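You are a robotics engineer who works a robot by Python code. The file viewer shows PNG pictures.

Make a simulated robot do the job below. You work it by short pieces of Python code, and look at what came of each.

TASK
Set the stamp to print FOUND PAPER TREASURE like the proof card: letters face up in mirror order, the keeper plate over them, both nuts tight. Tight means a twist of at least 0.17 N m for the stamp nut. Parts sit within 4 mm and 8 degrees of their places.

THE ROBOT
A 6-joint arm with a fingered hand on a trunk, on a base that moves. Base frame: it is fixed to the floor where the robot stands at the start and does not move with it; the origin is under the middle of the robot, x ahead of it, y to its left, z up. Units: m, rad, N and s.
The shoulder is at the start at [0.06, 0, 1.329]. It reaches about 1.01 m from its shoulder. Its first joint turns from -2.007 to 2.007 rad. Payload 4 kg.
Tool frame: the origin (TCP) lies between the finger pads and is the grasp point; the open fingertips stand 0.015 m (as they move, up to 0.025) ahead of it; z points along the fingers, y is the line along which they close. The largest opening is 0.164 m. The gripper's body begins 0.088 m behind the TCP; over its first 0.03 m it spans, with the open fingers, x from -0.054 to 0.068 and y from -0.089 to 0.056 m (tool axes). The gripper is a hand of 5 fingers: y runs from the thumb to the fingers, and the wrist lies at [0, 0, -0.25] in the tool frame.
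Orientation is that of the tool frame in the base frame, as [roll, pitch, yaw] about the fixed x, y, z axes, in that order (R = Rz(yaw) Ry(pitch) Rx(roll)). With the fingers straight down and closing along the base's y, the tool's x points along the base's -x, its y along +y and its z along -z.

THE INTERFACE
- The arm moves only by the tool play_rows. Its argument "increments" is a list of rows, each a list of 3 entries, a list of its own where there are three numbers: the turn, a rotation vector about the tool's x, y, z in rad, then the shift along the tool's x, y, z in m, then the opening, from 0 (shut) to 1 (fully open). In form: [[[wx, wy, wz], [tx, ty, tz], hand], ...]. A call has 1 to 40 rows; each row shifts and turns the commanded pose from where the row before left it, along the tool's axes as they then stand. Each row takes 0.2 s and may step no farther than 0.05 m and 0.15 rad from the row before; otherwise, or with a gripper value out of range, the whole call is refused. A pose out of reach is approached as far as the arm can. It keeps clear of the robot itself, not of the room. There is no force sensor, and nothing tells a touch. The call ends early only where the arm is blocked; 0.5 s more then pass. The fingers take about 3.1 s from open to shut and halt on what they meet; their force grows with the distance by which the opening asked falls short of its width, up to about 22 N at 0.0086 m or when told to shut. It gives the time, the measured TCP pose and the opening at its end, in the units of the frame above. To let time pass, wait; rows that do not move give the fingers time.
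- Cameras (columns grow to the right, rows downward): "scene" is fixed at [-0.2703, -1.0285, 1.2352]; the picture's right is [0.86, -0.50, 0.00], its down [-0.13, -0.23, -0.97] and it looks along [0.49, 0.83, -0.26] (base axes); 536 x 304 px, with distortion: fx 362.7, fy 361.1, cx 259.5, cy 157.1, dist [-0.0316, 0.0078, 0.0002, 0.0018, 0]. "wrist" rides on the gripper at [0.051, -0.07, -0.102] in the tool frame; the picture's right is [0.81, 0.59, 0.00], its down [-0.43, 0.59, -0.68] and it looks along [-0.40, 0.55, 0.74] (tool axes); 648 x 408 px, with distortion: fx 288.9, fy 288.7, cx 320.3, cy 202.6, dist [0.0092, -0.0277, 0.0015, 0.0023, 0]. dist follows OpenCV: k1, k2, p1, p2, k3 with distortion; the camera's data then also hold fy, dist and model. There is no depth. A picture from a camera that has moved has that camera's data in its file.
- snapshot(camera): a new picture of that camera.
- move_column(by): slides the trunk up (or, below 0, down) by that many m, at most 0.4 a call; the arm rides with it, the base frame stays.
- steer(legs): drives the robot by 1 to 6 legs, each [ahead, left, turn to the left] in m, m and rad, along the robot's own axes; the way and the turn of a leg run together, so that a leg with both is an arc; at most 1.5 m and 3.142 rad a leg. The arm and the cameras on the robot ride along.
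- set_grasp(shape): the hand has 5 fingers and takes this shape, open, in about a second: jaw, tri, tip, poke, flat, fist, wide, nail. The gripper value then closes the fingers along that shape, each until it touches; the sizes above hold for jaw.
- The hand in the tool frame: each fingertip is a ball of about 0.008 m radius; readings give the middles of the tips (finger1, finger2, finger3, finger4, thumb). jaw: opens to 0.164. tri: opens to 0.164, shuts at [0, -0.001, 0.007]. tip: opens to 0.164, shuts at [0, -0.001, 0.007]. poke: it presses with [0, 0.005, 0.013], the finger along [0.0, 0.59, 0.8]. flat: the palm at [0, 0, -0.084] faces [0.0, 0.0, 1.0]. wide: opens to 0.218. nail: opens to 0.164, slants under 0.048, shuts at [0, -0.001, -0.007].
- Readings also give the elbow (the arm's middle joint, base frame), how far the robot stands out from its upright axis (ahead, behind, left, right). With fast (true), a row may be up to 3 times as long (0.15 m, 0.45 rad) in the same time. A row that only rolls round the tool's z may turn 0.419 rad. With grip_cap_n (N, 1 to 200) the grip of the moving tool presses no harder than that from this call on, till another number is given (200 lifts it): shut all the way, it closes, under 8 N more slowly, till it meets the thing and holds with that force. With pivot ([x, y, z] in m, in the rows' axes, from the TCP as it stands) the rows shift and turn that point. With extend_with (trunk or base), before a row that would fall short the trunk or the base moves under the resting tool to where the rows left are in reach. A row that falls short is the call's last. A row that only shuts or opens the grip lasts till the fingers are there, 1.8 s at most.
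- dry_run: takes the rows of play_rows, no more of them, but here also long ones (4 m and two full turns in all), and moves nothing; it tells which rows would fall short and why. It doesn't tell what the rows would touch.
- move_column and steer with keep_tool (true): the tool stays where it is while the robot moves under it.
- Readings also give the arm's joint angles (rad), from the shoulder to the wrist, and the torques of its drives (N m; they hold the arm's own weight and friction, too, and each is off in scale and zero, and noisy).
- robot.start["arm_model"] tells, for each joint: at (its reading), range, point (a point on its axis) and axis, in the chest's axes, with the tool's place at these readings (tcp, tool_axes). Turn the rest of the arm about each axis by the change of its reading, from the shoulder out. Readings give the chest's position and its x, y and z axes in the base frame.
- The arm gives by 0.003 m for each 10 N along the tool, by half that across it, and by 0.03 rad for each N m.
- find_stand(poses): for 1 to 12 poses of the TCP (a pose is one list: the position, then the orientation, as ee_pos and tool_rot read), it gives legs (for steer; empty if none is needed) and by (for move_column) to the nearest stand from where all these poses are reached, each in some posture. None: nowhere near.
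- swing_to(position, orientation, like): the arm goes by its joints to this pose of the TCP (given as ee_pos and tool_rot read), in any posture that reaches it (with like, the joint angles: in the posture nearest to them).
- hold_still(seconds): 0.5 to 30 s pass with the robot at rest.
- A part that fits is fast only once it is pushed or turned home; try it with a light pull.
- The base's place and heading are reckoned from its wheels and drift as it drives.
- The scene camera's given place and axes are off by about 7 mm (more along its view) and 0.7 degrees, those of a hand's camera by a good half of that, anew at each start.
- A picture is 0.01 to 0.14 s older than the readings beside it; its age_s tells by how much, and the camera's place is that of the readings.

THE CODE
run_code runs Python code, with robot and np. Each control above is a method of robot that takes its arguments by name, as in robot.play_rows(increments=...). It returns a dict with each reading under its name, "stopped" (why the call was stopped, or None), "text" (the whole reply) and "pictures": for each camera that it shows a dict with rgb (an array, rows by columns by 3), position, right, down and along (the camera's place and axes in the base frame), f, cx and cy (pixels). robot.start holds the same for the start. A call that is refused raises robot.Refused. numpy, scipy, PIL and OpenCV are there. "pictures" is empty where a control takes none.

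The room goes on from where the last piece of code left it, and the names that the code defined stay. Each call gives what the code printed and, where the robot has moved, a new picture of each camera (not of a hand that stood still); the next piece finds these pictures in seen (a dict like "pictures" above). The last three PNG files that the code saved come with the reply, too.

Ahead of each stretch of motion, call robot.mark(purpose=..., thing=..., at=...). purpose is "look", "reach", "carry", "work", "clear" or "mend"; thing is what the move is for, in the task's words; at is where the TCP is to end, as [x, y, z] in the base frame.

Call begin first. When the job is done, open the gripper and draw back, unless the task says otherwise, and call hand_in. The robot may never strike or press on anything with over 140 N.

Request:
begin()

```text
The code runs in /workdir/runs/start0.
t: 0.0
ee_pos: [0.2276, -0.4148, 1.0939]
tool_rot: [-3.141, 0.001, 3.141]
opening: 0.1639
shape: jaw
fingertips: [[0.0847, -0.0277, 0.0069], [0.0533, 0.0731, 0.0065], [-0.0526, 0.0729, 0.0067], [-0.085, -0.0283, 0.0069], [0.0005, -0.09, 0.0071]]
joint angles: [1.187, 0.391, 0.0, 2.093, 0.0, 0.658, -2.758]
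joint torques: [0.1, -15.96, 1.85, -7.02, 0.01, -0.14, 0.17]
elbow: [0.1255, -0.1584, 1.6385]
trunk travel left (down, up): [-0.857, 0.133]
robot x, y, heading: [0.0032, -0.0035, 0.004]
stands out: [0.325, 0.308, 0.308, 0.515]
chest position: [0.0008, -0.0015, 1.329]
chest axes: [[1.0, 0.0, -0.0003], [0.0, 1.0, 0.0007], [0.0003, -0.0007, 1.0]]
at 0 s; pictures: scene, wrist
```

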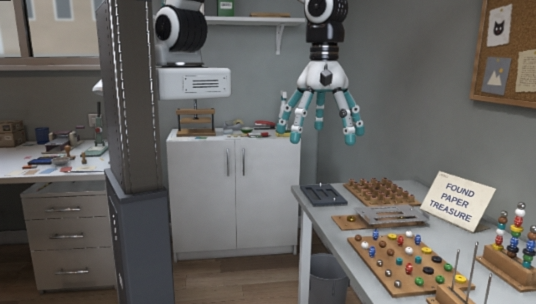

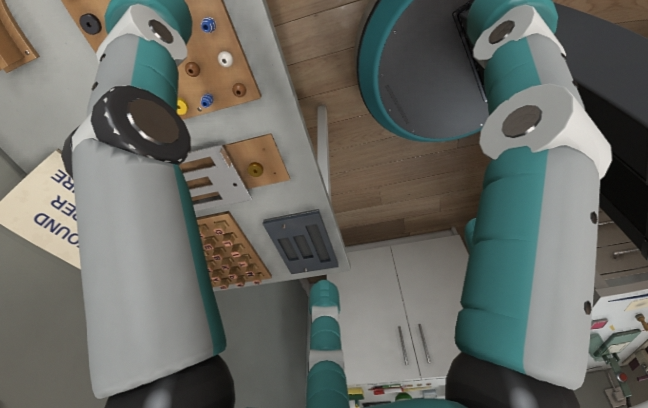

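```python
import numpy as np, cv2
from PIL import Image
s=robot.start
print(s.keys())
for k,v in s.items():
    if k not in('pictures','text'): print(k,v)
for n,p in s['pictures'].items():
    print(n,{k:v for k,v in p.items() if k!='rgb'})
sc=s['pictures']['scene']['rgb']; wr=s['pictures']['wrist']['rgb']
Image.fromarray(sc[150:304,280:536]).resize((256*6,154*6),Image.BICUBIC).save('a.png')
Image.fromarray(wr[90:310,150:370]).resize((1100,1100),Image.BICUBIC).save('b.png')
```

```text
dict_keys(['stopped', 'text', 't', 'ee_pos', 'tool_rot', 'opening', 'shape', 'fingertips', 'joint angles', 'joint torques', 'elbow', 'trunk travel left (down, up)', 'robot x, y, heading', 'stands out', 'chest position', 'chest axes', 'pictures', 'arm_model'])
stopped None
t 0.0
ee_pos [0.2276, -0.4148, 1.0939]
tool_rot [-3.141, 0.001, 3.141]
opening 0.1639
shape jaw
fingertips [[0.0847, -0.0277, 0.0069], [0.0533, 0.0731, 0.0065], [-0.0526, 0.0729, 0.0067], [-0.085, -0.0283, 0.0069], [0.0005, -0.09, 0.0071]]
joint angles [1.187, 0.391, 0.0, 2.093, 0.0, 0.658, -2.758]
joint torques [0.1, -15.96, 1.85, -7.02, 0.01, -0.14, 0.17]
elbow [0.1255, -0.1584, 1.6385]
trunk travel left (down, up) [-0.857, 0.133]
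robot x, y, heading [0.0032, -0.0035, 0.004]
stands out [0.325, 0.308, 0.308, 0.515]
chest position [0.0008, -0.0015, 1.329]
chest axes [[1.0, 0.0, -0.0003], [0.0, 1.0, 0.0007], [0.0003, -0.0007, 1.0]]
arm_model {'at': [1.187, 0.39026, 0.0, 2.09335, -0.00052, 0.65781, -2.7571], 'range': [[-1.95477, 1.95477], [-0.31416, 2.70526], [0.0, 0.0], [0.03491, 2.56563], [-2.86234, 2.86234], [-1.41372, 1.41372], [-3.00197, 3.00197]], 'point': [[0.0597, 0.0009, -0.0997], [0.0596, 0.001, 0.0003], [0.0747, -0.0363, 0.0982], [0.1233, -0.1567, 0.3119], [0.1645, -0.2587, 0.2334], [0.2275, -0.4147, 0.0161], [0.2275, -0.4147, -0.0539]], 'axis': [[0.0003, -0.0007, -1.0], [0.9273, 0.3744, 0.0], [0.0, 0.0, 0.0], [0.9273, 0.3744, 0.0], [0.2292, -0.5676, -0.7908], [0.9271, 0.3749, -0.0004], [0.0, -0.001, -1.0]], 'slides': [False, False, False, False, False, False, False], 'tcp': [0.2275, -0.4149, -0.234], 'tool_axes': [[-1.0, 0.0002, 0.0], [0.0002, 1.0, -0.001], [0.0, -0.001, -1.0]]}
scene {'position': array([-0.2703, -1.0285,  1.2352]), 'right': array([ 0.8634, -0.5046,  0.    ]), 'down': array([-0.1319, -0.2257, -0.9652]), 'along': array([ 0.487 ,  0.8333, -0.2614]), 'f': 362.7, 'cx': 259.5, 'cy': 157.1, 'fy': 361.1, 'dist': array([-0.0316,  0.0078,  0.0002,  0.0018,  0.    ]), 'model': 'radial', 'age_s': 0.029}
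wrist {'position': array([ 0.1778, -0.488 ,  1.197 ]), 'right': array([-0.809 ,  0.5878,  0.    ]), 'down': array([0.4328, 0.5956, 0.6767]), 'along': array([ 0.3978,  0.5475, -0.7362]), 'f': 288.9, 'cx': 320.3, 'cy': 202.6, 'fy': 288.7, 'dist': array([ 0.0092, -0.0277,  0.0015,  0.0023,  0.    ]), 'model': 'radial', 'age_s': 0.039}
at 0 s; pictures: a.png, b.png
```

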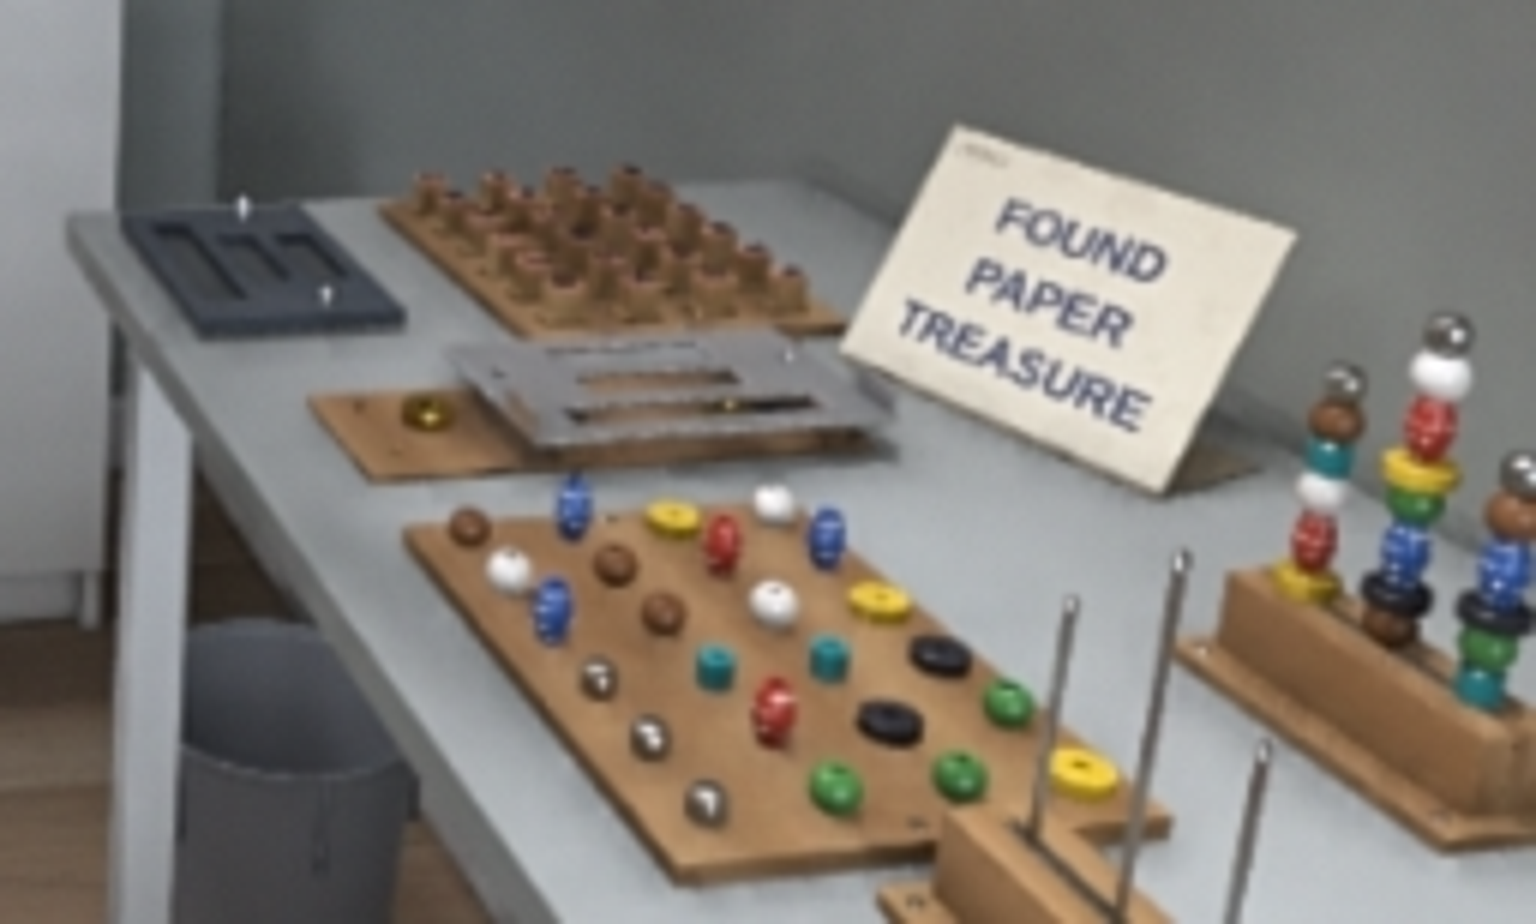

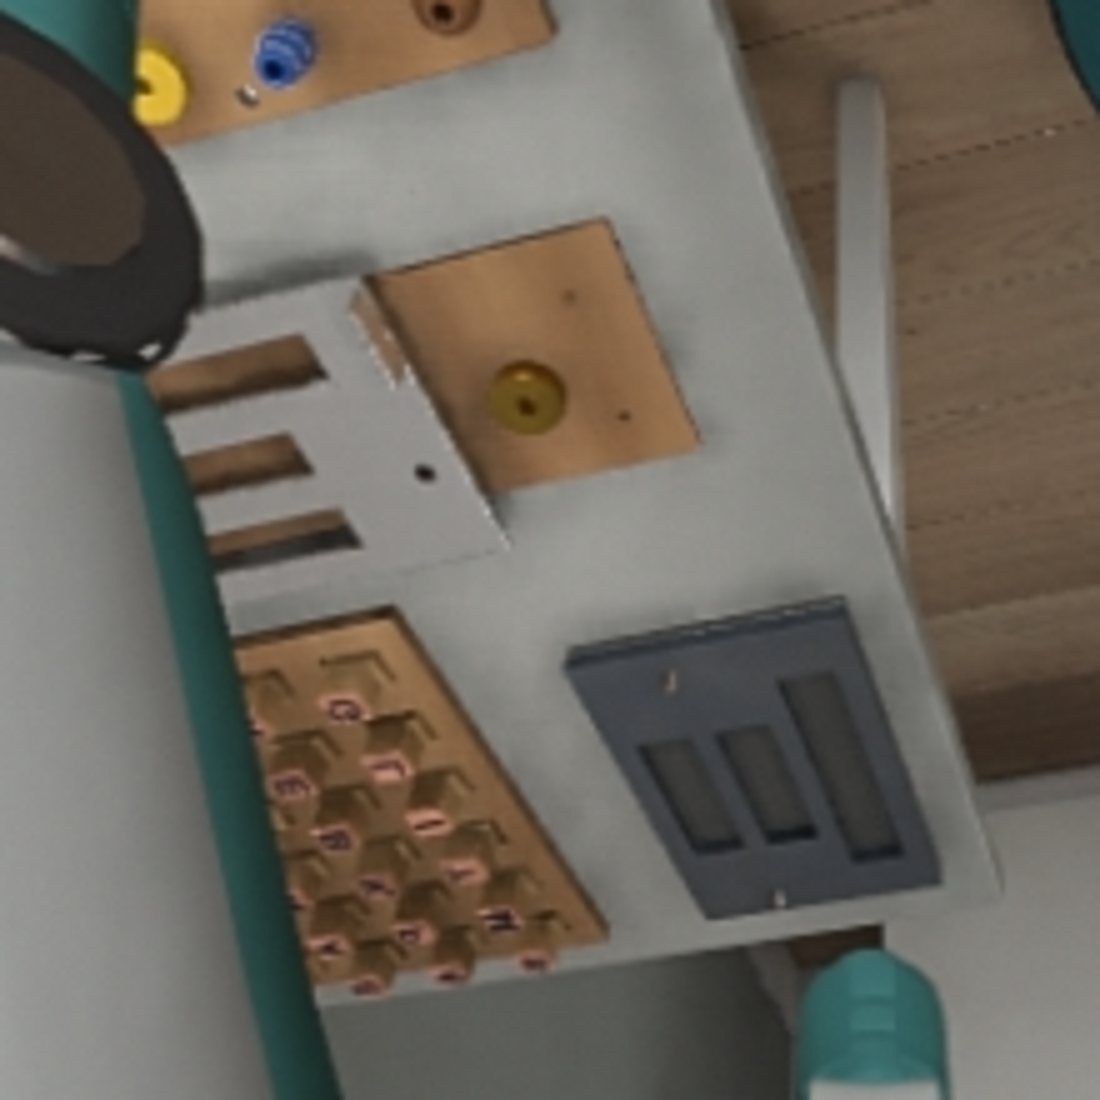

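```python
from scipy.spatial.transform import Rotation as Rot
def K(p): return np.array([[p['f'],0,p['cx']],[0,p.get('fy',p['f']),p['cy']],[0,0,1.]])
def Rc(p): return np.array([p['right'],p['down'],p['along']]).T
def ray(p,u,v):
    x=cv2.undistortPoints(np.array([[[u,v]]],float),K(p),np.array(p['dist'],float))[0,0]
    d=Rc(p)@np.array([x[0],x[1],1]); return np.array(p['position']),d/np.linalg.norm(d)
def onz(p,u,v,z):
    o,d=ray(p,u,v); return o+d*(z-o[2])/d[2]
def proj(p,X):
    X=np.atleast_2d(np.array(X,float)); c=(X-p['position'])@Rc(p)
    return cv2.projectPoints(c.reshape(-1,1,3),np.zeros(3),np.zeros(3),K(p),np.array(p['dist'],float))[0].reshape(-1,2)
def tri(obs):
    A=np.zeros((3,3));b=np.zeros(3);rs=[]
    for p,u,v in obs:
        o,d=ray(p,u,v);M=np.eye(3)-np.outer(d,d);A+=M;b+=M@o;rs.append((o,M))
    X=np.linalg.solve(A,b); return X,[round(float(np.linalg.norm(M@(X-o))),4) for o,M in rs]
def ortho(p,z,x0,x1,y0,y1,res=0.0005):
    # up = +x, left=+y
    xs=np.arange(x1,x0,-res); ys=np.arange(y1,y0,-res)
    X,Y=np.meshgrid(xs,ys,indexing='ij')
    uv=proj(p,np.c_[X.ravel(),Y.ravel(),np.full(X.size,z)]).reshape(X.shape+(2,)).astype(np.float32)
    return cv2.remap(p['rgb'],uv[...,0],uv[...,1],cv2.INTER_CUBIC)
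def crop(p,u0,v0,u1,v1,k,name):
    im=p['rgb'] if isinstance(p,dict) else p
    Image.fromarray(im[v0:v1,u0:u1]).resize(((u1-u0)*k,(v1-v0)*k),Image.BICUBIC).save(name)
np.set_printoptions(precision=4,suppress=True)
S0=s['pictures']['scene'];W0=s['pictures']['wrist']
def a(x,y): return (S0,280+(x+.5)/6-.5,150+(y+.5)/6-.5)
def b(x,y): return (W0,150+(x+.5)/5-.5,90+(y+.5)/5-.5)
for n,pa,pb in [('stampNR',(197,322),(845,603)),('stampFR',(403,310),(567,660)),('stampFL',(302,206),(708,917)),('stampNL',(120,212),(941,883)),
  ('nut',(428,408),(527,399)),('nutboard1',(373,480),(606,219)),('nutboard2',(310,397),(699,445)),('plate1',(533,445),(355,283)),('plate2',(445,349),(510,547)),('table',(68,216),(1001,895)),('bead',(470,527),(447,8)),('trayNL',(380,205),(608,935)),('stud',(326,291),(670,686)),('stud2',(243,203),(780,903))]:
    print(n,*tri([a(*pa),b(*pb)]))
```

```text
stampNR [ 0.4181 -0.1741  0.7881] [0.0066, 0.0066]
stampFR [ 0.5362 -0.2078  0.7807] [0.0056, 0.0056]
stampFL [ 0.6218 -0.0207  0.7704] [0.0092, 0.0092]
stampNL [0.4951 0.0041 0.7844] [0.0099, 0.0099]
nut [ 0.4516 -0.3153  0.7841] [0.005, 0.005]
nutboard1 [ 0.3844 -0.3494  0.7773] [0.0054, 0.0054]
nutboard2 [ 0.421  -0.2616  0.7769] [0.0069, 0.0069]
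plate1 [ 0.4566 -0.3826  0.791 ] [0.0018, 0.0018]
plate2 [ 0.5053 -0.2705  0.787 ] [0.0058, 0.0058]
table [0.4854 0.0452 0.7715] [0.0099, 0.0099]
bead [ 0.3666 -0.4292  0.7937] [0.0039, 0.0039]
trayNL [ 0.6871 -0.0253  0.7597] [0.0077, 0.0077]
stud [ 0.5063 -0.1769  0.7879] [0.0064, 0.0064]
stud2 [ 0.5707 -0.0239  0.7832] [0.0087, 0.0087]
at 0 s; pictures: none, as the robot has not moved
```

```python
A=ortho(S0,0.78,0.2,1.0,-0.9,0.1,0.001);B=ortho(W0,0.78,0.2,1.0,-0.9,0.1,0.001)
Image.fromarray(A).save('a.png');Image.fromarray(B).save('b.png')
```

```text
at 0 s; pictures: a.png, b.png
```

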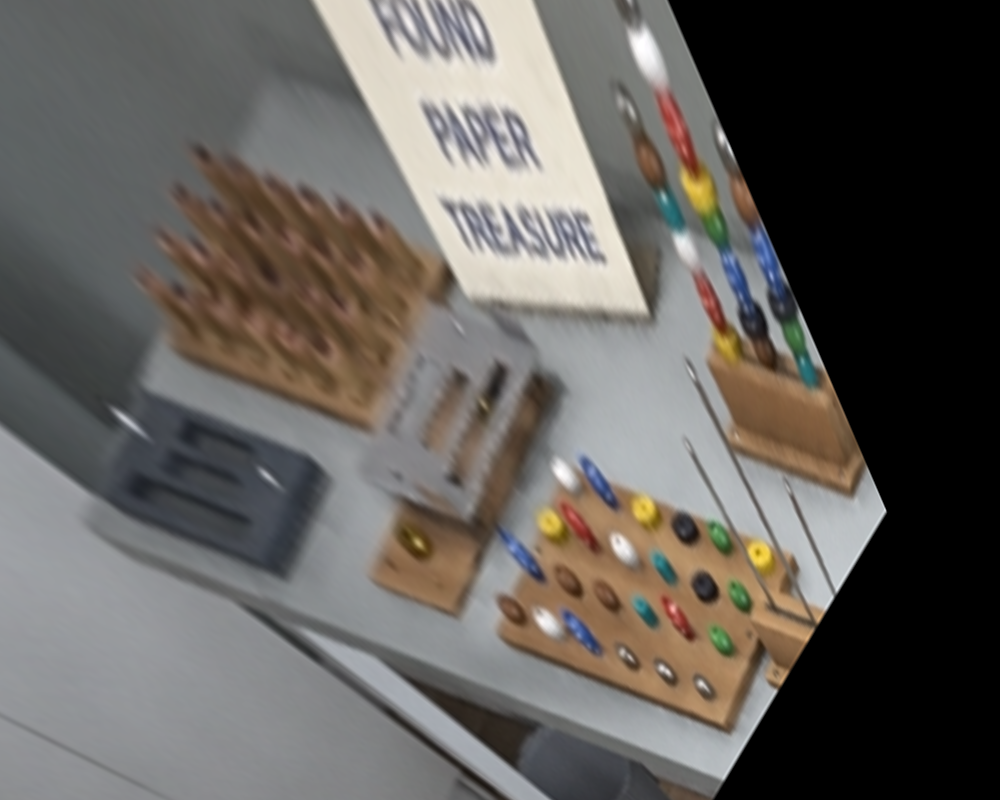

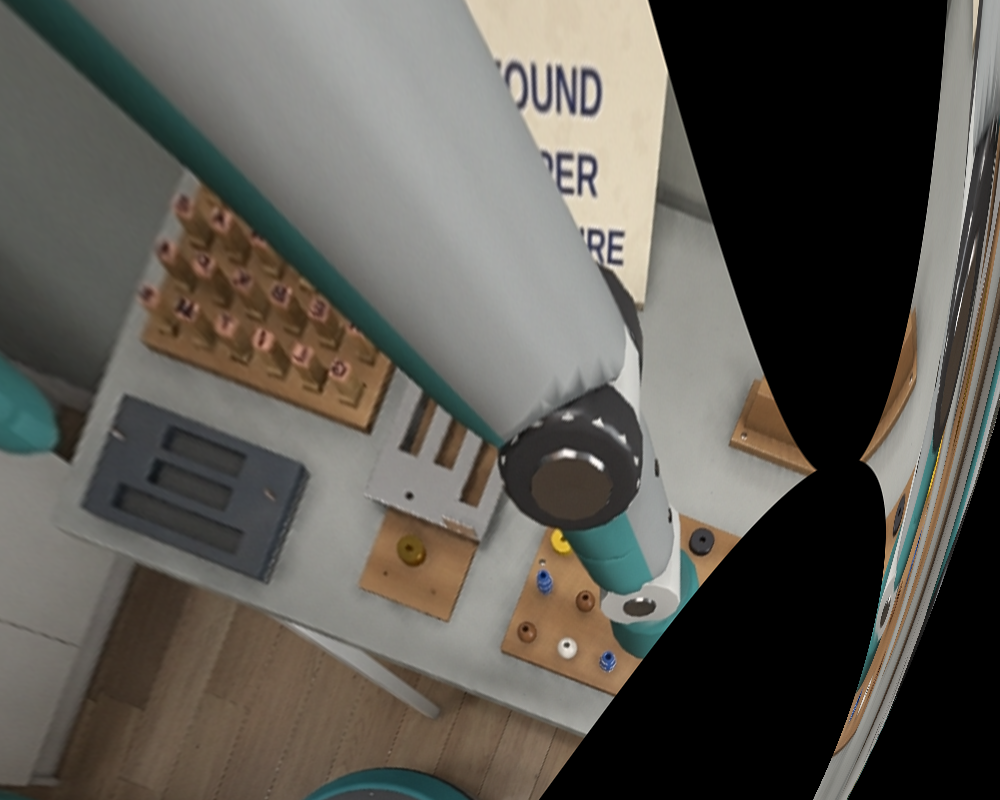

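```python
print('leg foot',onz(W0,*b(860,85)[1:],0.0))
print('bin', onz(S0,328,256,0.3),onz(S0,328,278,0.3))
th=np.radians(-21.7)
def Rdown(yaw): # tool y along heading yaw, z down
    y=np.array([np.cos(yaw),np.sin(yaw),0]);z=np.array([0,0,-1.]);return np.array([np.cross(y,z),y,z]).T
def eul(R): return Rot.from_matrix(R).as_euler('xyz')
e=list(eul(Rdown(th)));print(e)
P=[[0.80,-0.10,0.80],[0.71,-0.31,0.80],[0.80,-0.10,0.90],[0.47,-0.08,0.80],[0.45,-0.31,0.78],[0.56,-0.35,0.79]]
r=robot.find_stand(poses=[p+e for p in P]);print(r)
crop(S0,80,120,400,304,4,'a.png')
```

```text
leg foot [ 0.4895 -0.05    0.    ]
bin [0.8207 0.1722 0.3   ] [0.6974 0.0284 0.3   ]
[np.float64(-3.1415926535897927), np.float64(0.0), np.float64(1.192059879112127)]
{'stopped': None, 'text': 'legs: [[0.15, -0.15, 0.0]]\nby: -0.1', 'legs': [[0.15, -0.15, 0.0]], 'by': -0.1, 'pictures': {}}
at 0 s; pictures: scene, wrist, a.png
```

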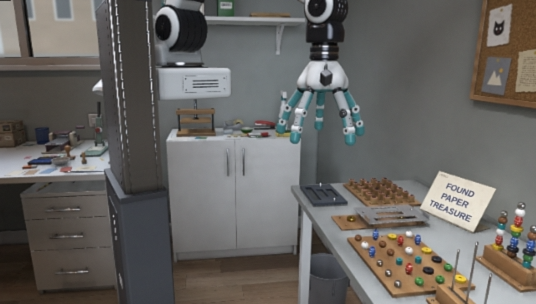

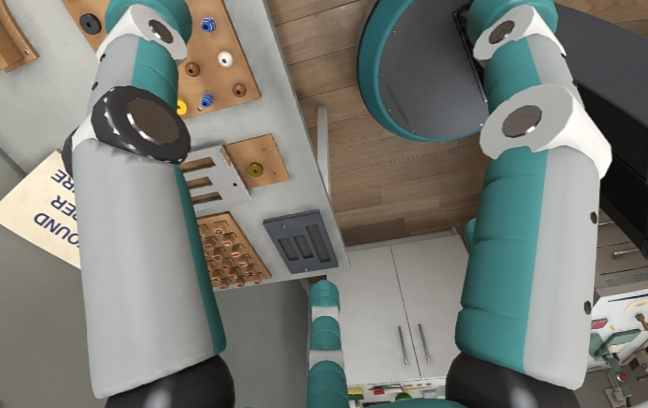

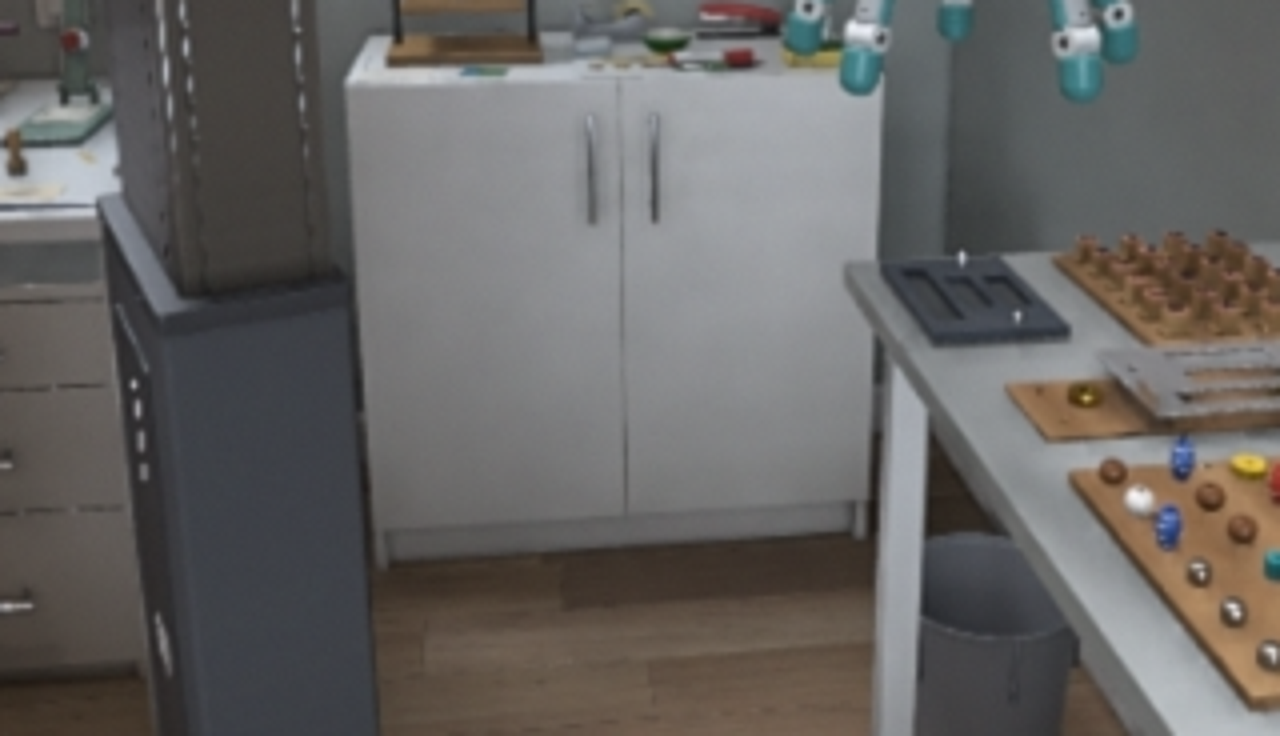

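```python
from scipy.optimize import least_squares
AM=s['arm_model']
def fk(q):
    T=np.eye(4)
    for i in range(7):
        ax=np.array(AM['axis'][i]);
        if np.linalg.norm(ax)<.5: continue
        ax=ax/np.linalg.norm(ax);p=np.array(AM['point'][i]);R=Rot.from_rotvec(ax*(q[i]-AM['at'][i])).as_matrix()
        M=np.eye(4);M[:3,:3]=R;M[:3,3]=p-R@p;T=T@M
    E=np.eye(4);E[:3,:3]=np.array(AM['tool_axes']).T;E[:3,3]=AM['tcp'];return T@E
def ik(p,R,q0=[0.2,0.8,0,1.5,0,0.7,0.]):
    def f(q):
        T=fk(q);return np.r_[T[:3,3]-p,0.3*Rot.from_matrix(T[:3,:3]@R.T).as_rotvec(),q[2]]
    r=least_squares(f,q0);return r.x,np.linalg.norm(r.fun)
for base,dz in [((0.10,-0.14),0),((0.10,-0.14),-0.1)]:
    print(base,dz)
    for p in P+[[0.47,-0.08,0.95],[0.45,-0.31,0.9]]:
        q,er=ik(np.array(p)-[base[0],base[1],1.329+dz],Rdown(th));print(p,q.round(2),round(er,4))
```

```text
(0.1, -0.14) 0
[0.8, -0.1, 0.8] [-0.06  1.44 -0.    1.02  0.    0.69  0.44] 0.0
[0.71, -0.31, 0.8] [0.3  1.3  0.   1.35 0.   0.49 0.08] 0.0
[0.8, -0.1, 0.9] [-0.06  1.19 -0.    1.22  0.    0.73  0.44] 0.0
[0.47, -0.08, 0.8] [-0.19  1.1   0.    2.18 -0.01 -0.13  0.57] 0.0
[0.45, -0.31, 0.78] [ 0.53  1.16  0.    2.09 -0.   -0.1  -0.15] 0.0
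[0.56, -0.35, 0.79] [ 0.48  1.17  0.    1.79  0.    0.18 -0.11] 0.0
[0.47, -0.08, 0.95] [-0.19  0.6   0.    2.43  0.01  0.11  0.56] 0.0
[0.45, -0.31, 0.9] [ 0.53  0.78  0.    2.3   0.01  0.05 -0.16] 0.0
(0.1, -0.14) -0.1
[0.8, -0.1, 0.8] [-0.06  1.19 -0.    1.22  0.    0.73  0.44] 0.0
[0.71, -0.31, 0.8] [ 0.3   1.05 -0.    1.52  0.    0.57  0.08] 0.0
[0.8, -0.1, 0.9] [-0.06  0.98  0.    1.32  0.    0.84  0.44] 0.0
[0.47, -0.08, 0.8] [-0.19  0.78 -0.    2.36  0.13  0.01  0.44] 0.0
[0.45, -0.31, 0.78] [ 0.53  0.85  0.    2.27  0.02  0.02 -0.18] 0.0
[0.56, -0.35, 0.79] [ 0.48  0.9   0.    1.95  0.    0.29 -0.11] 0.0
[0.47, -0.08, 0.95] [-0.19  0.26 -0.    2.5   0.    0.38  0.56] 0.0
[0.45, -0.31, 0.9] [ 0.53  0.46  0.    2.41  0.    0.27 -0.15] 0.0
at 0 s; pictures: none, as the robot has not moved
```

```python
PP=P+[[0.47,-0.08,0.90],[0.45,-0.31,0.88],[0.49,-0.17,0.80]]
for base in [(0,0),(0.04,-0.04),(0.06,-0.08),(0.08,-0.1)]:
  for dz in [-0.1,-0.15,-0.2,-0.25]:
    Q=[];E=[]
    for p in PP:
        q,er=ik(np.array(p)-[base[0],base[1],1.329+dz],Rdown(th));Q.append(q);E.append(er)
    Q=np.array(Q);print(base,dz,'j2',Q[:,1].min().round(2),'elbow',Q[:,3].min().round(2),Q[:,3].max().round(2),'j6',Q[:,5].min().round(2),Q[:,5].max().round(2),round(max(E),4))
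```

```text
(0, 0) -0.1 j2 0.57 elbow 0.21 2.17 j6 0.23 1.23 0.0058
(0, 0) -0.15 j2 0.44 elbow 0.37 2.19 j6 0.31 1.26 0.0
(0, 0) -0.2 j2 0.32 elbow 0.52 2.19 j6 0.41 1.33 0.0
(0, 0) -0.25 j2 0.21 elbow 0.54 2.19 j6 0.52 1.41 0.0
(0.04, -0.04) -0.1 j2 0.5 elbow 0.82 2.31 j6 0.13 1.01 0.0
(0.04, -0.04) -0.15 j2 0.36 elbow 0.91 2.33 j6 0.22 1.07 0.0
(0.04, -0.04) -0.2 j2 0.22 elbow 0.96 2.33 j6 0.33 1.14 0.0
(0.04, -0.04) -0.25 j2 0.1 elbow 0.97 2.33 j6 0.45 1.22 0.0
(0.06, -0.08) -0.1 j2 0.47 elbow 0.99 2.37 j6 0.08 0.94 0.0
(0.06, -0.08) -0.15 j2 0.32 elbow 1.06 2.4 j6 0.18 1.0 0.0
(0.06, -0.08) -0.2 j2 0.18 elbow 1.11 2.4 j6 0.3 1.08 0.0
(0.06, -0.08) -0.25 j2 0.05 elbow 1.11 2.4 j6 0.43 1.16 0.0
(0.08, -0.1) -0.1 j2 0.45 elbow 1.11 2.43 j6 0.04 0.88 0.0
(0.08, -0.1) -0.15 j2 0.29 elbow 1.18 2.45 j6 0.14 0.95 0.0
(0.08, -0.1) -0.2 j2 0.13 elbow 1.22 2.46 j6 0.26 1.02 0.0
(0.08, -0.1) -0.25 j2 -0.0 elbow 1.23 2.45 j6 0.4 1.11 0.0
at 0 s; pictures: none, as the robot has not moved
```

```python
def show(r,keys=('t','ee_pos','tool_rot','opening','fingertips','joint angles','robot x, y, heading','stopped')):
    for k in keys: print(k,r.get(k))
robot.mark(purpose='reach',thing='letters',at=[0.278,-0.465,1.094])
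r=robot.steer(legs=[[0.05,-0.05,0]]);show(r)
r=robot.set_grasp(shape='tip');show(r)
```

```text
t 1.5
ee_pos [0.2787, -0.4637, 1.092]
tool_rot [3.14, -0.001, 3.141]
opening 0.1639
fingertips [[0.0847, -0.0277, 0.0069], [0.0533, 0.0731, 0.0065], [-0.0526, 0.0729, 0.0067], [-0.085, -0.0283, 0.0069], [0.0005, -0.09, 0.0071]]
joint angles [1.187, 0.391, 0.0, 2.093, 0.0, 0.658, -2.756]
robot x, y, heading [0.045, -0.0503, -0.006]
stopped None
t 2.4
ee_pos [0.2771, -0.4635, 1.0931]
tool_rot [3.14, 0.001, 3.141]
opening 0.1639
fingertips [[0.1085, -0.0353, -0.0082], [0.0533, 0.0731, 0.0065], [-0.0526, 0.0729, 0.0067], [-0.1086, -0.0355, -0.0082], [0.0005, -0.09, 0.0071]]
joint angles [1.187, 0.391, 0.0, 2.093, 0.0, 0.658, -2.756]
robot x, y, heading [0.045, -0.0503, -0.006]
stopped None
at 2 s; pictures: scene, wrist
```

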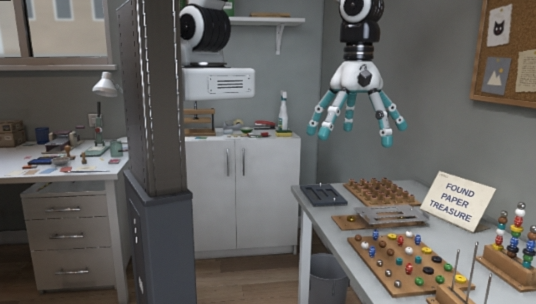

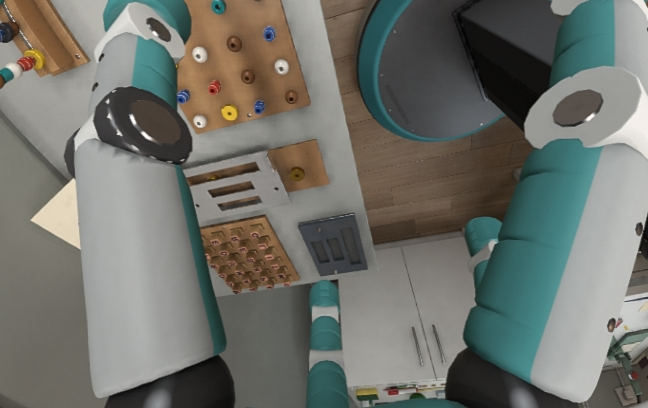

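```python
from scipy.spatial.transform import Slerp
import pickle
LOG=[]   # all wrist pictures with readings
class St: pass
C=St(); C.p=np.array(r['ee_pos']);C.R=Rot.from_euler('xyz',r['tool_rot']).as_matrix();C.g=1.0;C.last=r
def rows_for(poses,p,R):
    rows=[]
    for (p1,R1,g) in poses:
        w=Rot.from_matrix(R.T@R1).as_rotvec();t=R.T@(p1-p)
        rows.append([[float(x) for x in w],[float(x) for x in t],float(np.clip(g,0,1))]);p,R=p1,R1
    return rows
def seg(p0,R0,g0,p1,R1,g1,step=0.04,rstep=0.13,n=None,ease=True):
    d=np.linalg.norm(p1-p0);rv=Rot.from_matrix(R0.T@R1).as_rotvec();an=np.linalg.norm(rv)
    k=max(d/step,an/rstep)
    if n is None: n=max(1,int(np.ceil(k*(1.25 if ease else 1)-1e-9)))
    t=np.arange(1,n+1)/n
    if ease and n>2: t=0.6*t+0.4*(0.5-0.5*np.cos(np.pi*t))
    return [(p0+(p1-p0)*u,R0@Rot.from_rotvec(rv*u).as_matrix(),g0+(g1-g0)*u) for u in t]
def play(poses,**kw):
    out=None
    for i in range(0,len(poses),40):
        ch=poses[i:i+40]
        out=robot.play_rows(increments=rows_for(ch,C.p,C.R),**kw)
        C.p,C.R,C.g=ch[-1][0].copy(),ch[-1][1].copy(),ch[-1][2];C.last=out
        if out['stopped']: print('STOPPED',out['stopped']);break
    return out
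def meas(r=None):
    r=r or C.last;return np.array(r['ee_pos']),Rot.from_euler('xyz',r['tool_rot']).as_matrix()
def err():
    p,R=meas();return 'pos err mm',((p-C.p)*1000).round(1),'rot err mrad',(Rot.from_matrix(R@C.R.T).as_rotvec()*1000).round(1)
def snap(tag=''):
    o=robot.snapshot(camera='wrist');p=o['pictures']['wrist'];p=dict(p);p['tag']=tag
    p['rd']={k:o.get(k,C.last.get(k)) for k in ('ee_pos','tool_rot','opening','fingertips','joint angles')};p['cmd']=(C.p.copy(),C.R.copy(),C.g)
    LOG.append(p);return p
Av=np.array([np.cos(th),np.sin(th),0]);Lv=np.array([-np.sin(th),np.cos(th),0])
def T2B(a_,l_,z): return Av*a_+Lv*l_+np.array([0,0,z])
tgt=T2B(0.60,0.14,C.p[2])
robot.mark(purpose='reach',thing='letters',at=[float(tgt[0]),float(tgt[1]),0.973])
r=play(seg(C.p,C.R,1,tgt,Rdown(th),1));show(r);print(err())
p0=snap('high')
r=robot.move_column(by=-0.12);show(r);C.p[2]-=0.12;C.last=r;print(err())
p1=snap('mid');print(p1['rd'],p1['position'])
crop(p1,130,0,520,408,3,'a.png')
```

```text
t 6.8
ee_pos [0.6092, -0.091, 1.0919]
tool_rot [3.141, 0.005, 1.193]
opening 0.1639
fingertips [[0.1128, -0.0377, -0.0108], [0.0533, 0.0731, 0.0065], [-0.0526, 0.0729, 0.0067], [-0.1134, -0.0372, -0.0113], [0.0005, -0.09, 0.0071]]
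joint angles [0.086, 0.497, 0.0, 1.918, -0.007, 0.724, 0.298]
robot x, y, heading [0.045, -0.0503, -0.006]
stopped None
('pos err mm', array([-0. ,  0.8, -1.2]), 'rot err mrad', array([-4.9,  1.3,  0.9]))
t 8.8
ee_pos [0.6082, -0.0914, 0.9729]
tool_rot [3.141, 0.005, 1.193]
opening 0.1639
fingertips [[0.1128, -0.0377, -0.0108], [0.0533, 0.0731, 0.0065], [-0.0526, 0.0729, 0.0067], [-0.1134, -0.0372, -0.0113], [0.0005, -0.09, 0.0071]]
joint angles [0.086, 0.497, 0.0, 1.918, -0.005, 0.728, 0.297]
robot x, y, heading [0.045, -0.0503, -0.006]
stopped None
('pos err mm', array([-1. ,  0.4, -0.2]), 'rot err mrad', array([-4.9,  1.3,  0.9]))
{'ee_pos': [0.6082, -0.0914, 0.9729], 'tool_rot': [3.141, 0.005, 1.193], 'opening': 0.1639, 'fingertips': [[0.1128, -0.0377, -0.0108], [0.0533, 0.0731, 0.0065], [-0.0526, 0.0729, 0.0067], [-0.1134, -0.0372, -0.0113], [0.0005, -0.09, 0.0071]], 'joint angles': [0.086, 0.497, 0.0, 1.918, -0.005, 0.728, 0.297]} [ 0.5623 -0.0165  1.0756]
at 9 s; pictures: scene, wrist, a.png
```

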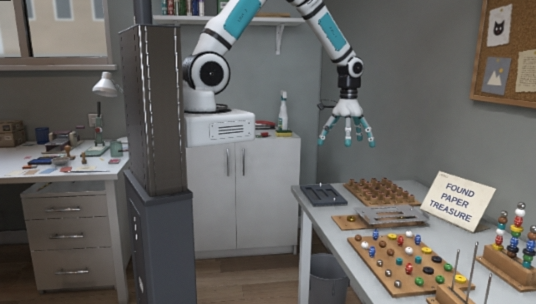

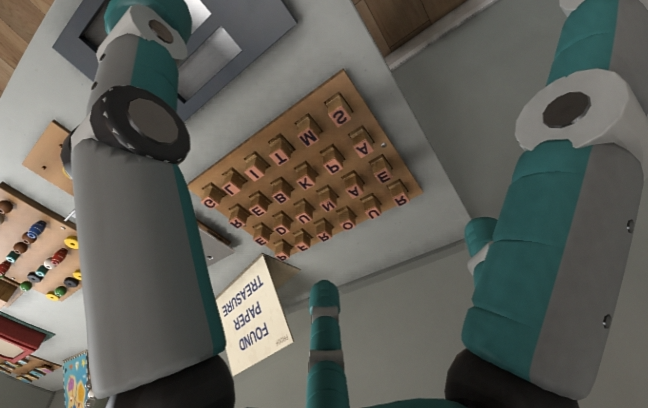

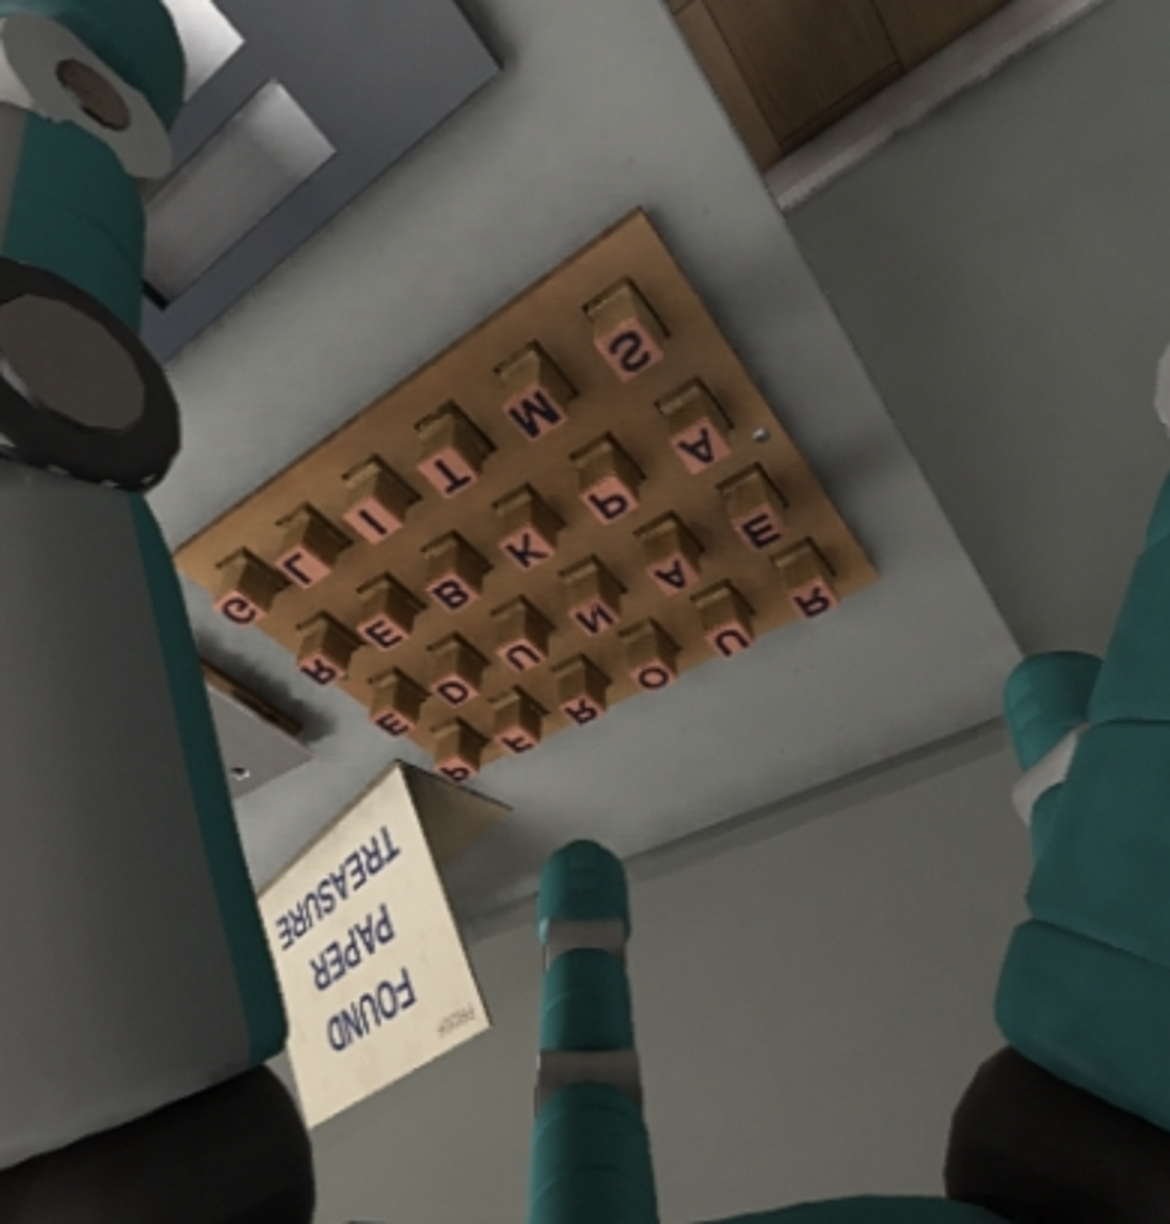

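```python
robot.mark(purpose='reach',thing='letters',at=[float(tgt[0]),float(tgt[1]),0.893])
r=robot.move_column(by=-0.08);show(r);C.p[2]-=0.08;C.last=r;print(err())
p2=snap('low')
def orthoT(p,z,a0,a1,l0,l1,res=0.0005,grid=None):
    as_=np.arange(a1,a0,-res); ls=np.arange(l1,l0,-res)
    X,Y=np.meshgrid(as_,ls,indexing='ij')
    Pn=X.ravel()[:,None]*Av+Y.ravel()[:,None]*Lv+[0,0,z]
    uv=proj(p,Pn)
    c=(Pn-p['position'])@Rc(p);bad=(c[:,2]<=0)|(np.hypot(c[:,0],c[:,1])>1.5*c[:,2]);uv[bad]=-100
    uv=uv.reshape(X.shape+(2,)).astype(np.float32)
    return cv2.remap(p['rgb'],uv[...,0],uv[...,1],cv2.INTER_CUBIC)
Image.fromarray(orthoT(p1,0.80,0.60,0.84,-0.10,0.22,0.0003)).save('a.png')
Image.fromarray(orthoT(p2,0.80,0.60,0.84,-0.10,0.22,0.0003)).save('b.png')
Image.fromarray(orthoT(p0,0.78,0.40,0.84,-0.25,0.25,0.0005)).save('c.png')
```

```text
t 10.4
ee_pos [0.608, -0.0914, 0.8925]
tool_rot [3.141, 0.005, 1.193]
opening 0.1639
fingertips [[0.1128, -0.0377, -0.0108], [0.0533, 0.0731, 0.0065], [-0.0526, 0.0729, 0.0067], [-0.1134, -0.0372, -0.0113], [0.0005, -0.09, 0.0071]]
joint angles [0.087, 0.499, 0.0, 1.916, -0.007, 0.726, 0.295]
robot x, y, heading [0.045, -0.0503, -0.006]
stopped None
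('pos err mm', array([-1.2,  0.4, -0.6]), 'rot err mrad', array([-4.9,  1.3,  0.9]))
at 10 s; pictures: scene, wrist, a.png, b.png, c.png
```

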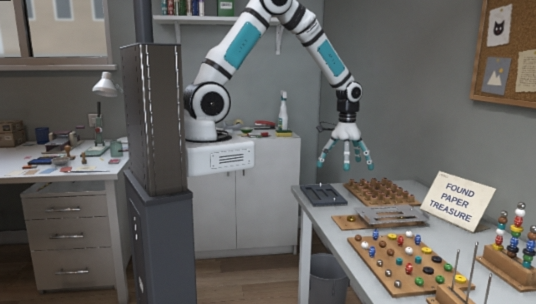

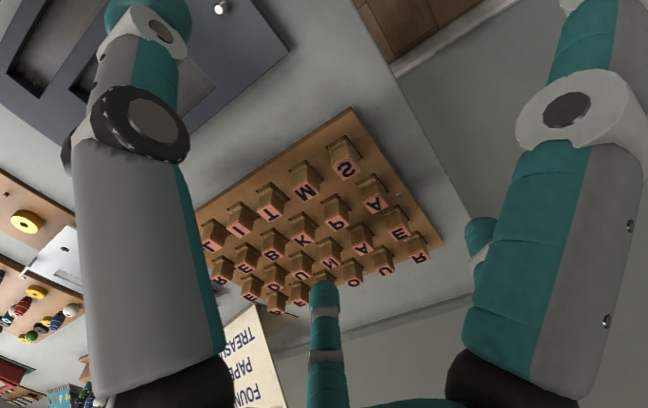

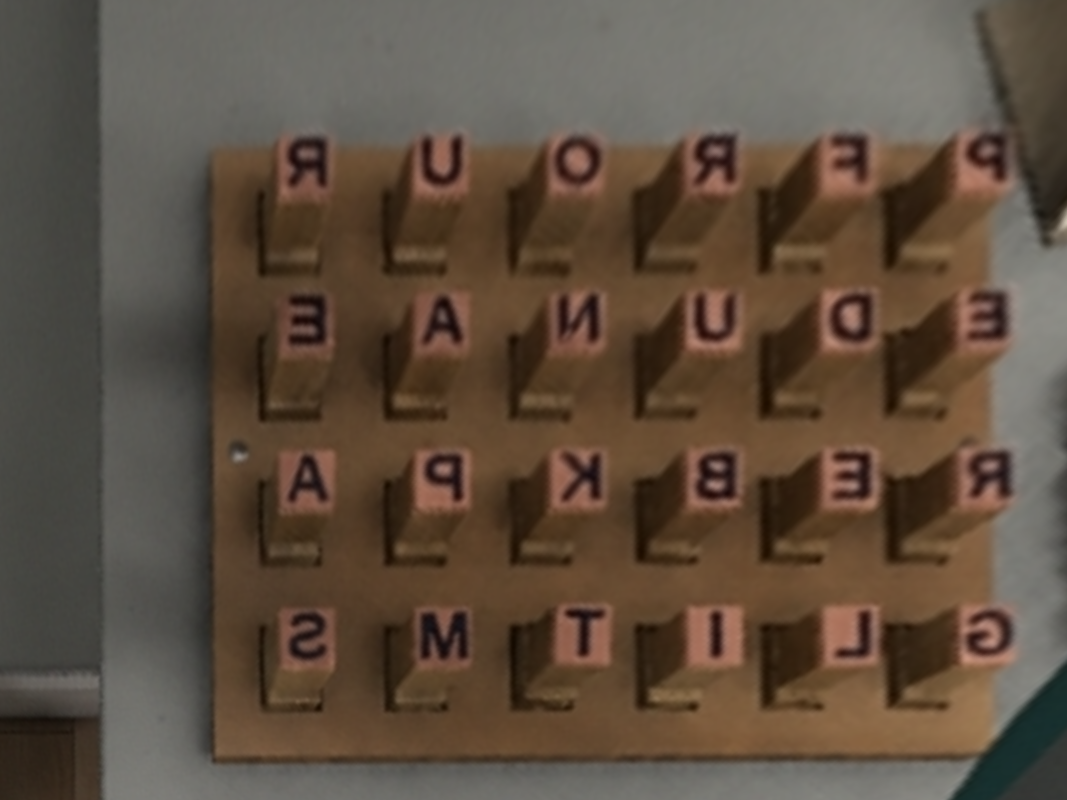

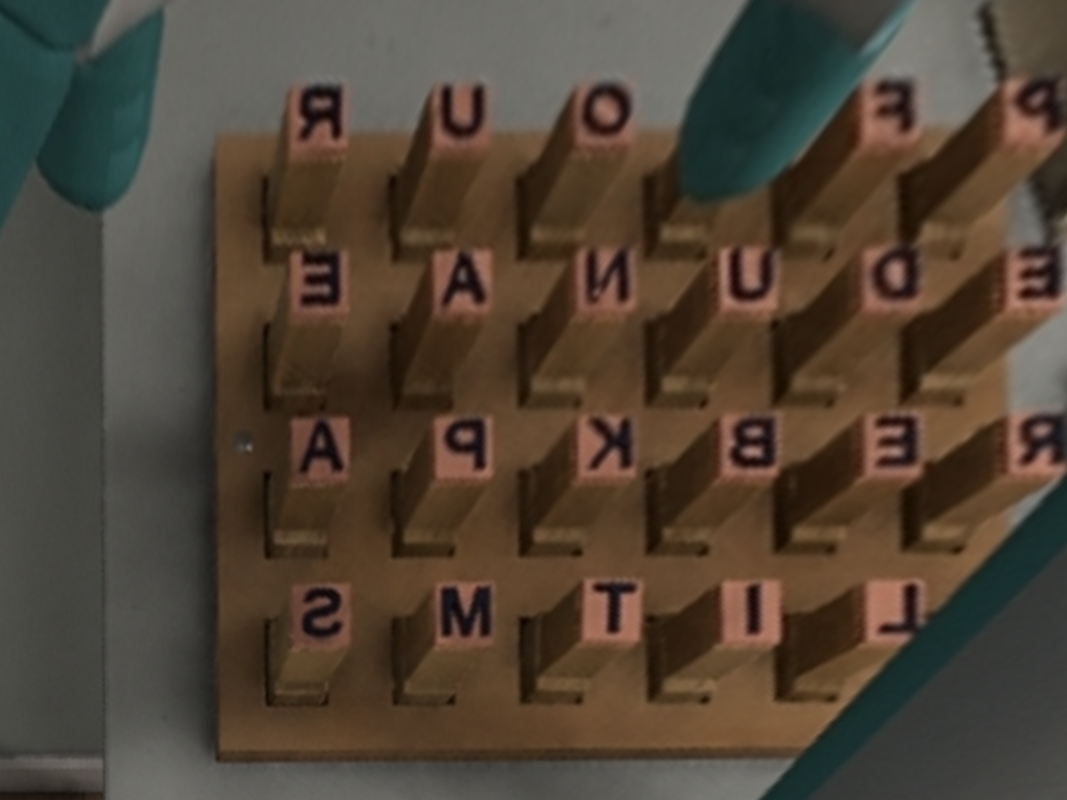

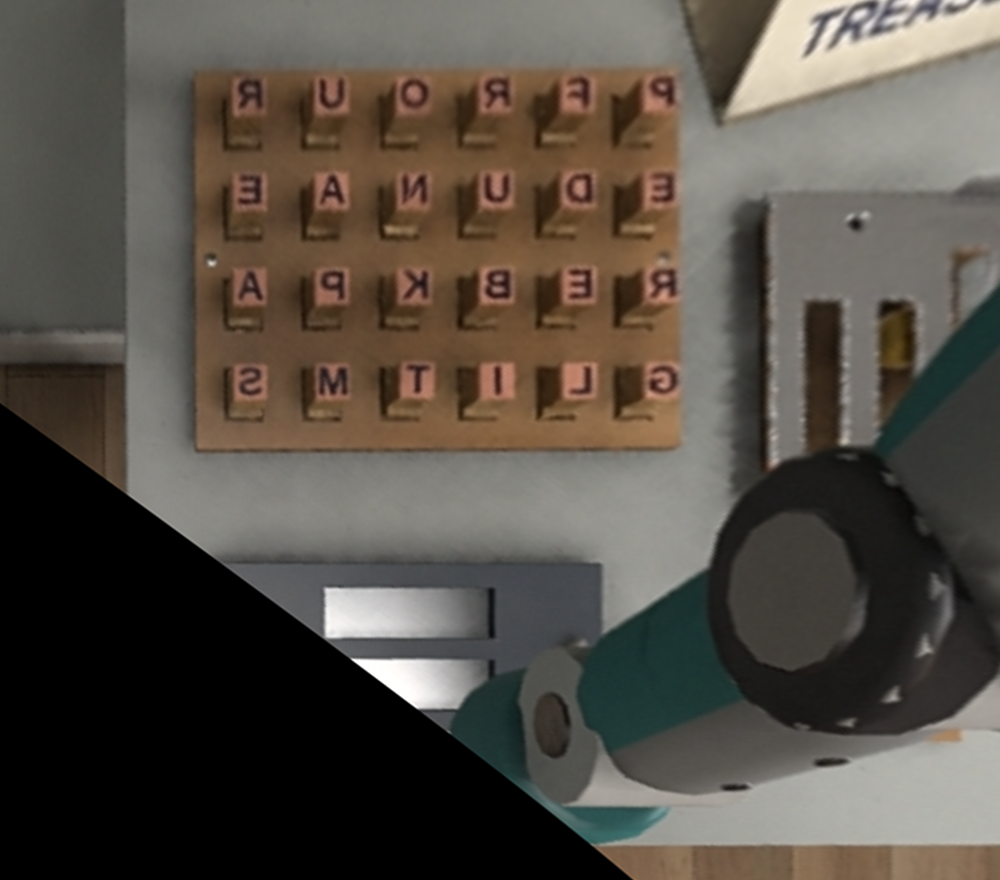

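```python
from scipy import ndimage as ndi
def ncc(A,B,m=None):
    A=A.astype(float);B=B.astype(float)
    if m is not None: A=A[m];B=B[m]
    A=A.reshape(-1,3);B=B.reshape(-1,3);A=A-A.mean(0);B=B-B.mean(0);return (A*B).sum()/np.sqrt((A*A).sum()*(B*B).sum())
def B2T(X): X=np.array(X);return np.array([X@Av,X@Lv,X[...,2]]).T
def depth_match(pa,pb,u,v,zs,h=0.008):
    best=[]
    for z in zs:
        c=B2T(onz(pa,u,v,z));A=orthoT(pa,z,c[0]-h,c[0]+h,c[1]-h,c[1]+h,0.0004);B=orthoT(pb,z,c[0]-h,c[0]+h,c[1]-h,c[1]+h,0.0004)
        best.append((ncc(A,B),z,c))
    return max(best,key=lambda t:t[0])
zs=np.arange(0.78,0.85,0.0005)
for n,(x,y) in dict(R00=(305,165),S30=(307,635),A20=(307,485),N12=(578,322),T32=(582,636),F04=(845,162),B23=(713,482)).items():
    X=T2B(0.84-y*0.0003,0.22-x*0.0003,0.80);u,v=proj(p1,X)[0]
    print(n,depth_match(p1,p2,u,v,zs),depth_match(p1,p0,u,v,zs))
for n,(x,y) in dict(cNL=(214,760),cFL=(213,152),scr=(238,452)).items():
    X=T2B(0.84-y*0.0003,0.22-x*0.0003,0.80);u,v=proj(p1,X)[0]
    print(n,depth_match(p1,p2,u,v,zs),depth_match(p1,p0,u,v,zs))
crop(p2,0,0,320,200,4,'a.png');crop(p1,0,0,320,200,4,'b.png');crop(p2,300,90,460,290,6,'c.png')
```

```text
R00 (np.float64(0.8922488631689938), np.float64(0.8319999999999943), array([0.7601, 0.136 , 0.832 ])) (np.float64(0.3472098759064428), np.float64(0.816999999999996), array([0.7743, 0.1325, 0.817 ]))
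S30 (np.float64(0.8426909119473261), np.float64(0.8329999999999942), array([0.635 , 0.1356, 0.833 ])) (np.float64(0.4319959138375158), np.float64(0.7999999999999978), array([0.6495, 0.1279, 0.8   ]))
A20 (np.float64(0.8387026448010201), np.float64(0.8334999999999941), array([0.6743, 0.1358, 0.8335])) (np.float64(0.27613532033662574), np.float64(0.825499999999995), array([0.6791, 0.1339, 0.8255]))
N12 (np.float64(0.9150328859320926), np.float64(0.8334999999999941), array([0.7173, 0.0644, 0.8335])) (np.float64(0.35823789050215477), np.float64(0.8234999999999952), array([0.7251, 0.0591, 0.8235]))
T32 (np.float64(0.9723000386377756), np.float64(0.8339999999999941), array([0.6343, 0.0636, 0.834 ])) (np.float64(0.6105181950633215), np.float64(0.8214999999999955), array([0.6398, 0.0569, 0.8215]))
F04 (np.float64(0.9637048332286436), np.float64(0.8324999999999942), array([ 0.7604, -0.0068,  0.8325])) (np.float64(0.5179835146877226), np.float64(0.8294999999999946), array([ 0.7632, -0.0093,  0.8295]))
B23 (np.float64(0.9530034697505962), np.float64(0.8329999999999942), array([0.6754, 0.0285, 0.833 ])) (np.float64(0.20305092648383397), np.float64(0.8294999999999946), array([0.6775, 0.0261, 0.8295]))
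cNL (np.float64(0.9450839257607603), np.float64(0.8084999999999969), array([0.6094, 0.1569, 0.8085])) (np.float64(0.8189630473327166), np.float64(0.8109999999999966), array([0.6087, 0.1573, 0.811 ]))
cFL (np.float64(0.9301705995115518), np.float64(0.8094999999999968), array([0.7852, 0.1574, 0.8095])) (np.float64(0.9175150762839005), np.float64(0.8119999999999965), array([0.7828, 0.1577, 0.812 ]))
scr (np.float64(0.7105515184108138), np.float64(0.8099999999999967), array([0.698 , 0.1502, 0.81  ])) (np.float64(0.3426315075127862), np.float64(0.8144999999999962), array([0.6951, 0.1509, 0.8145]))
at 10 s; pictures: a.png, b.png, c.png
```

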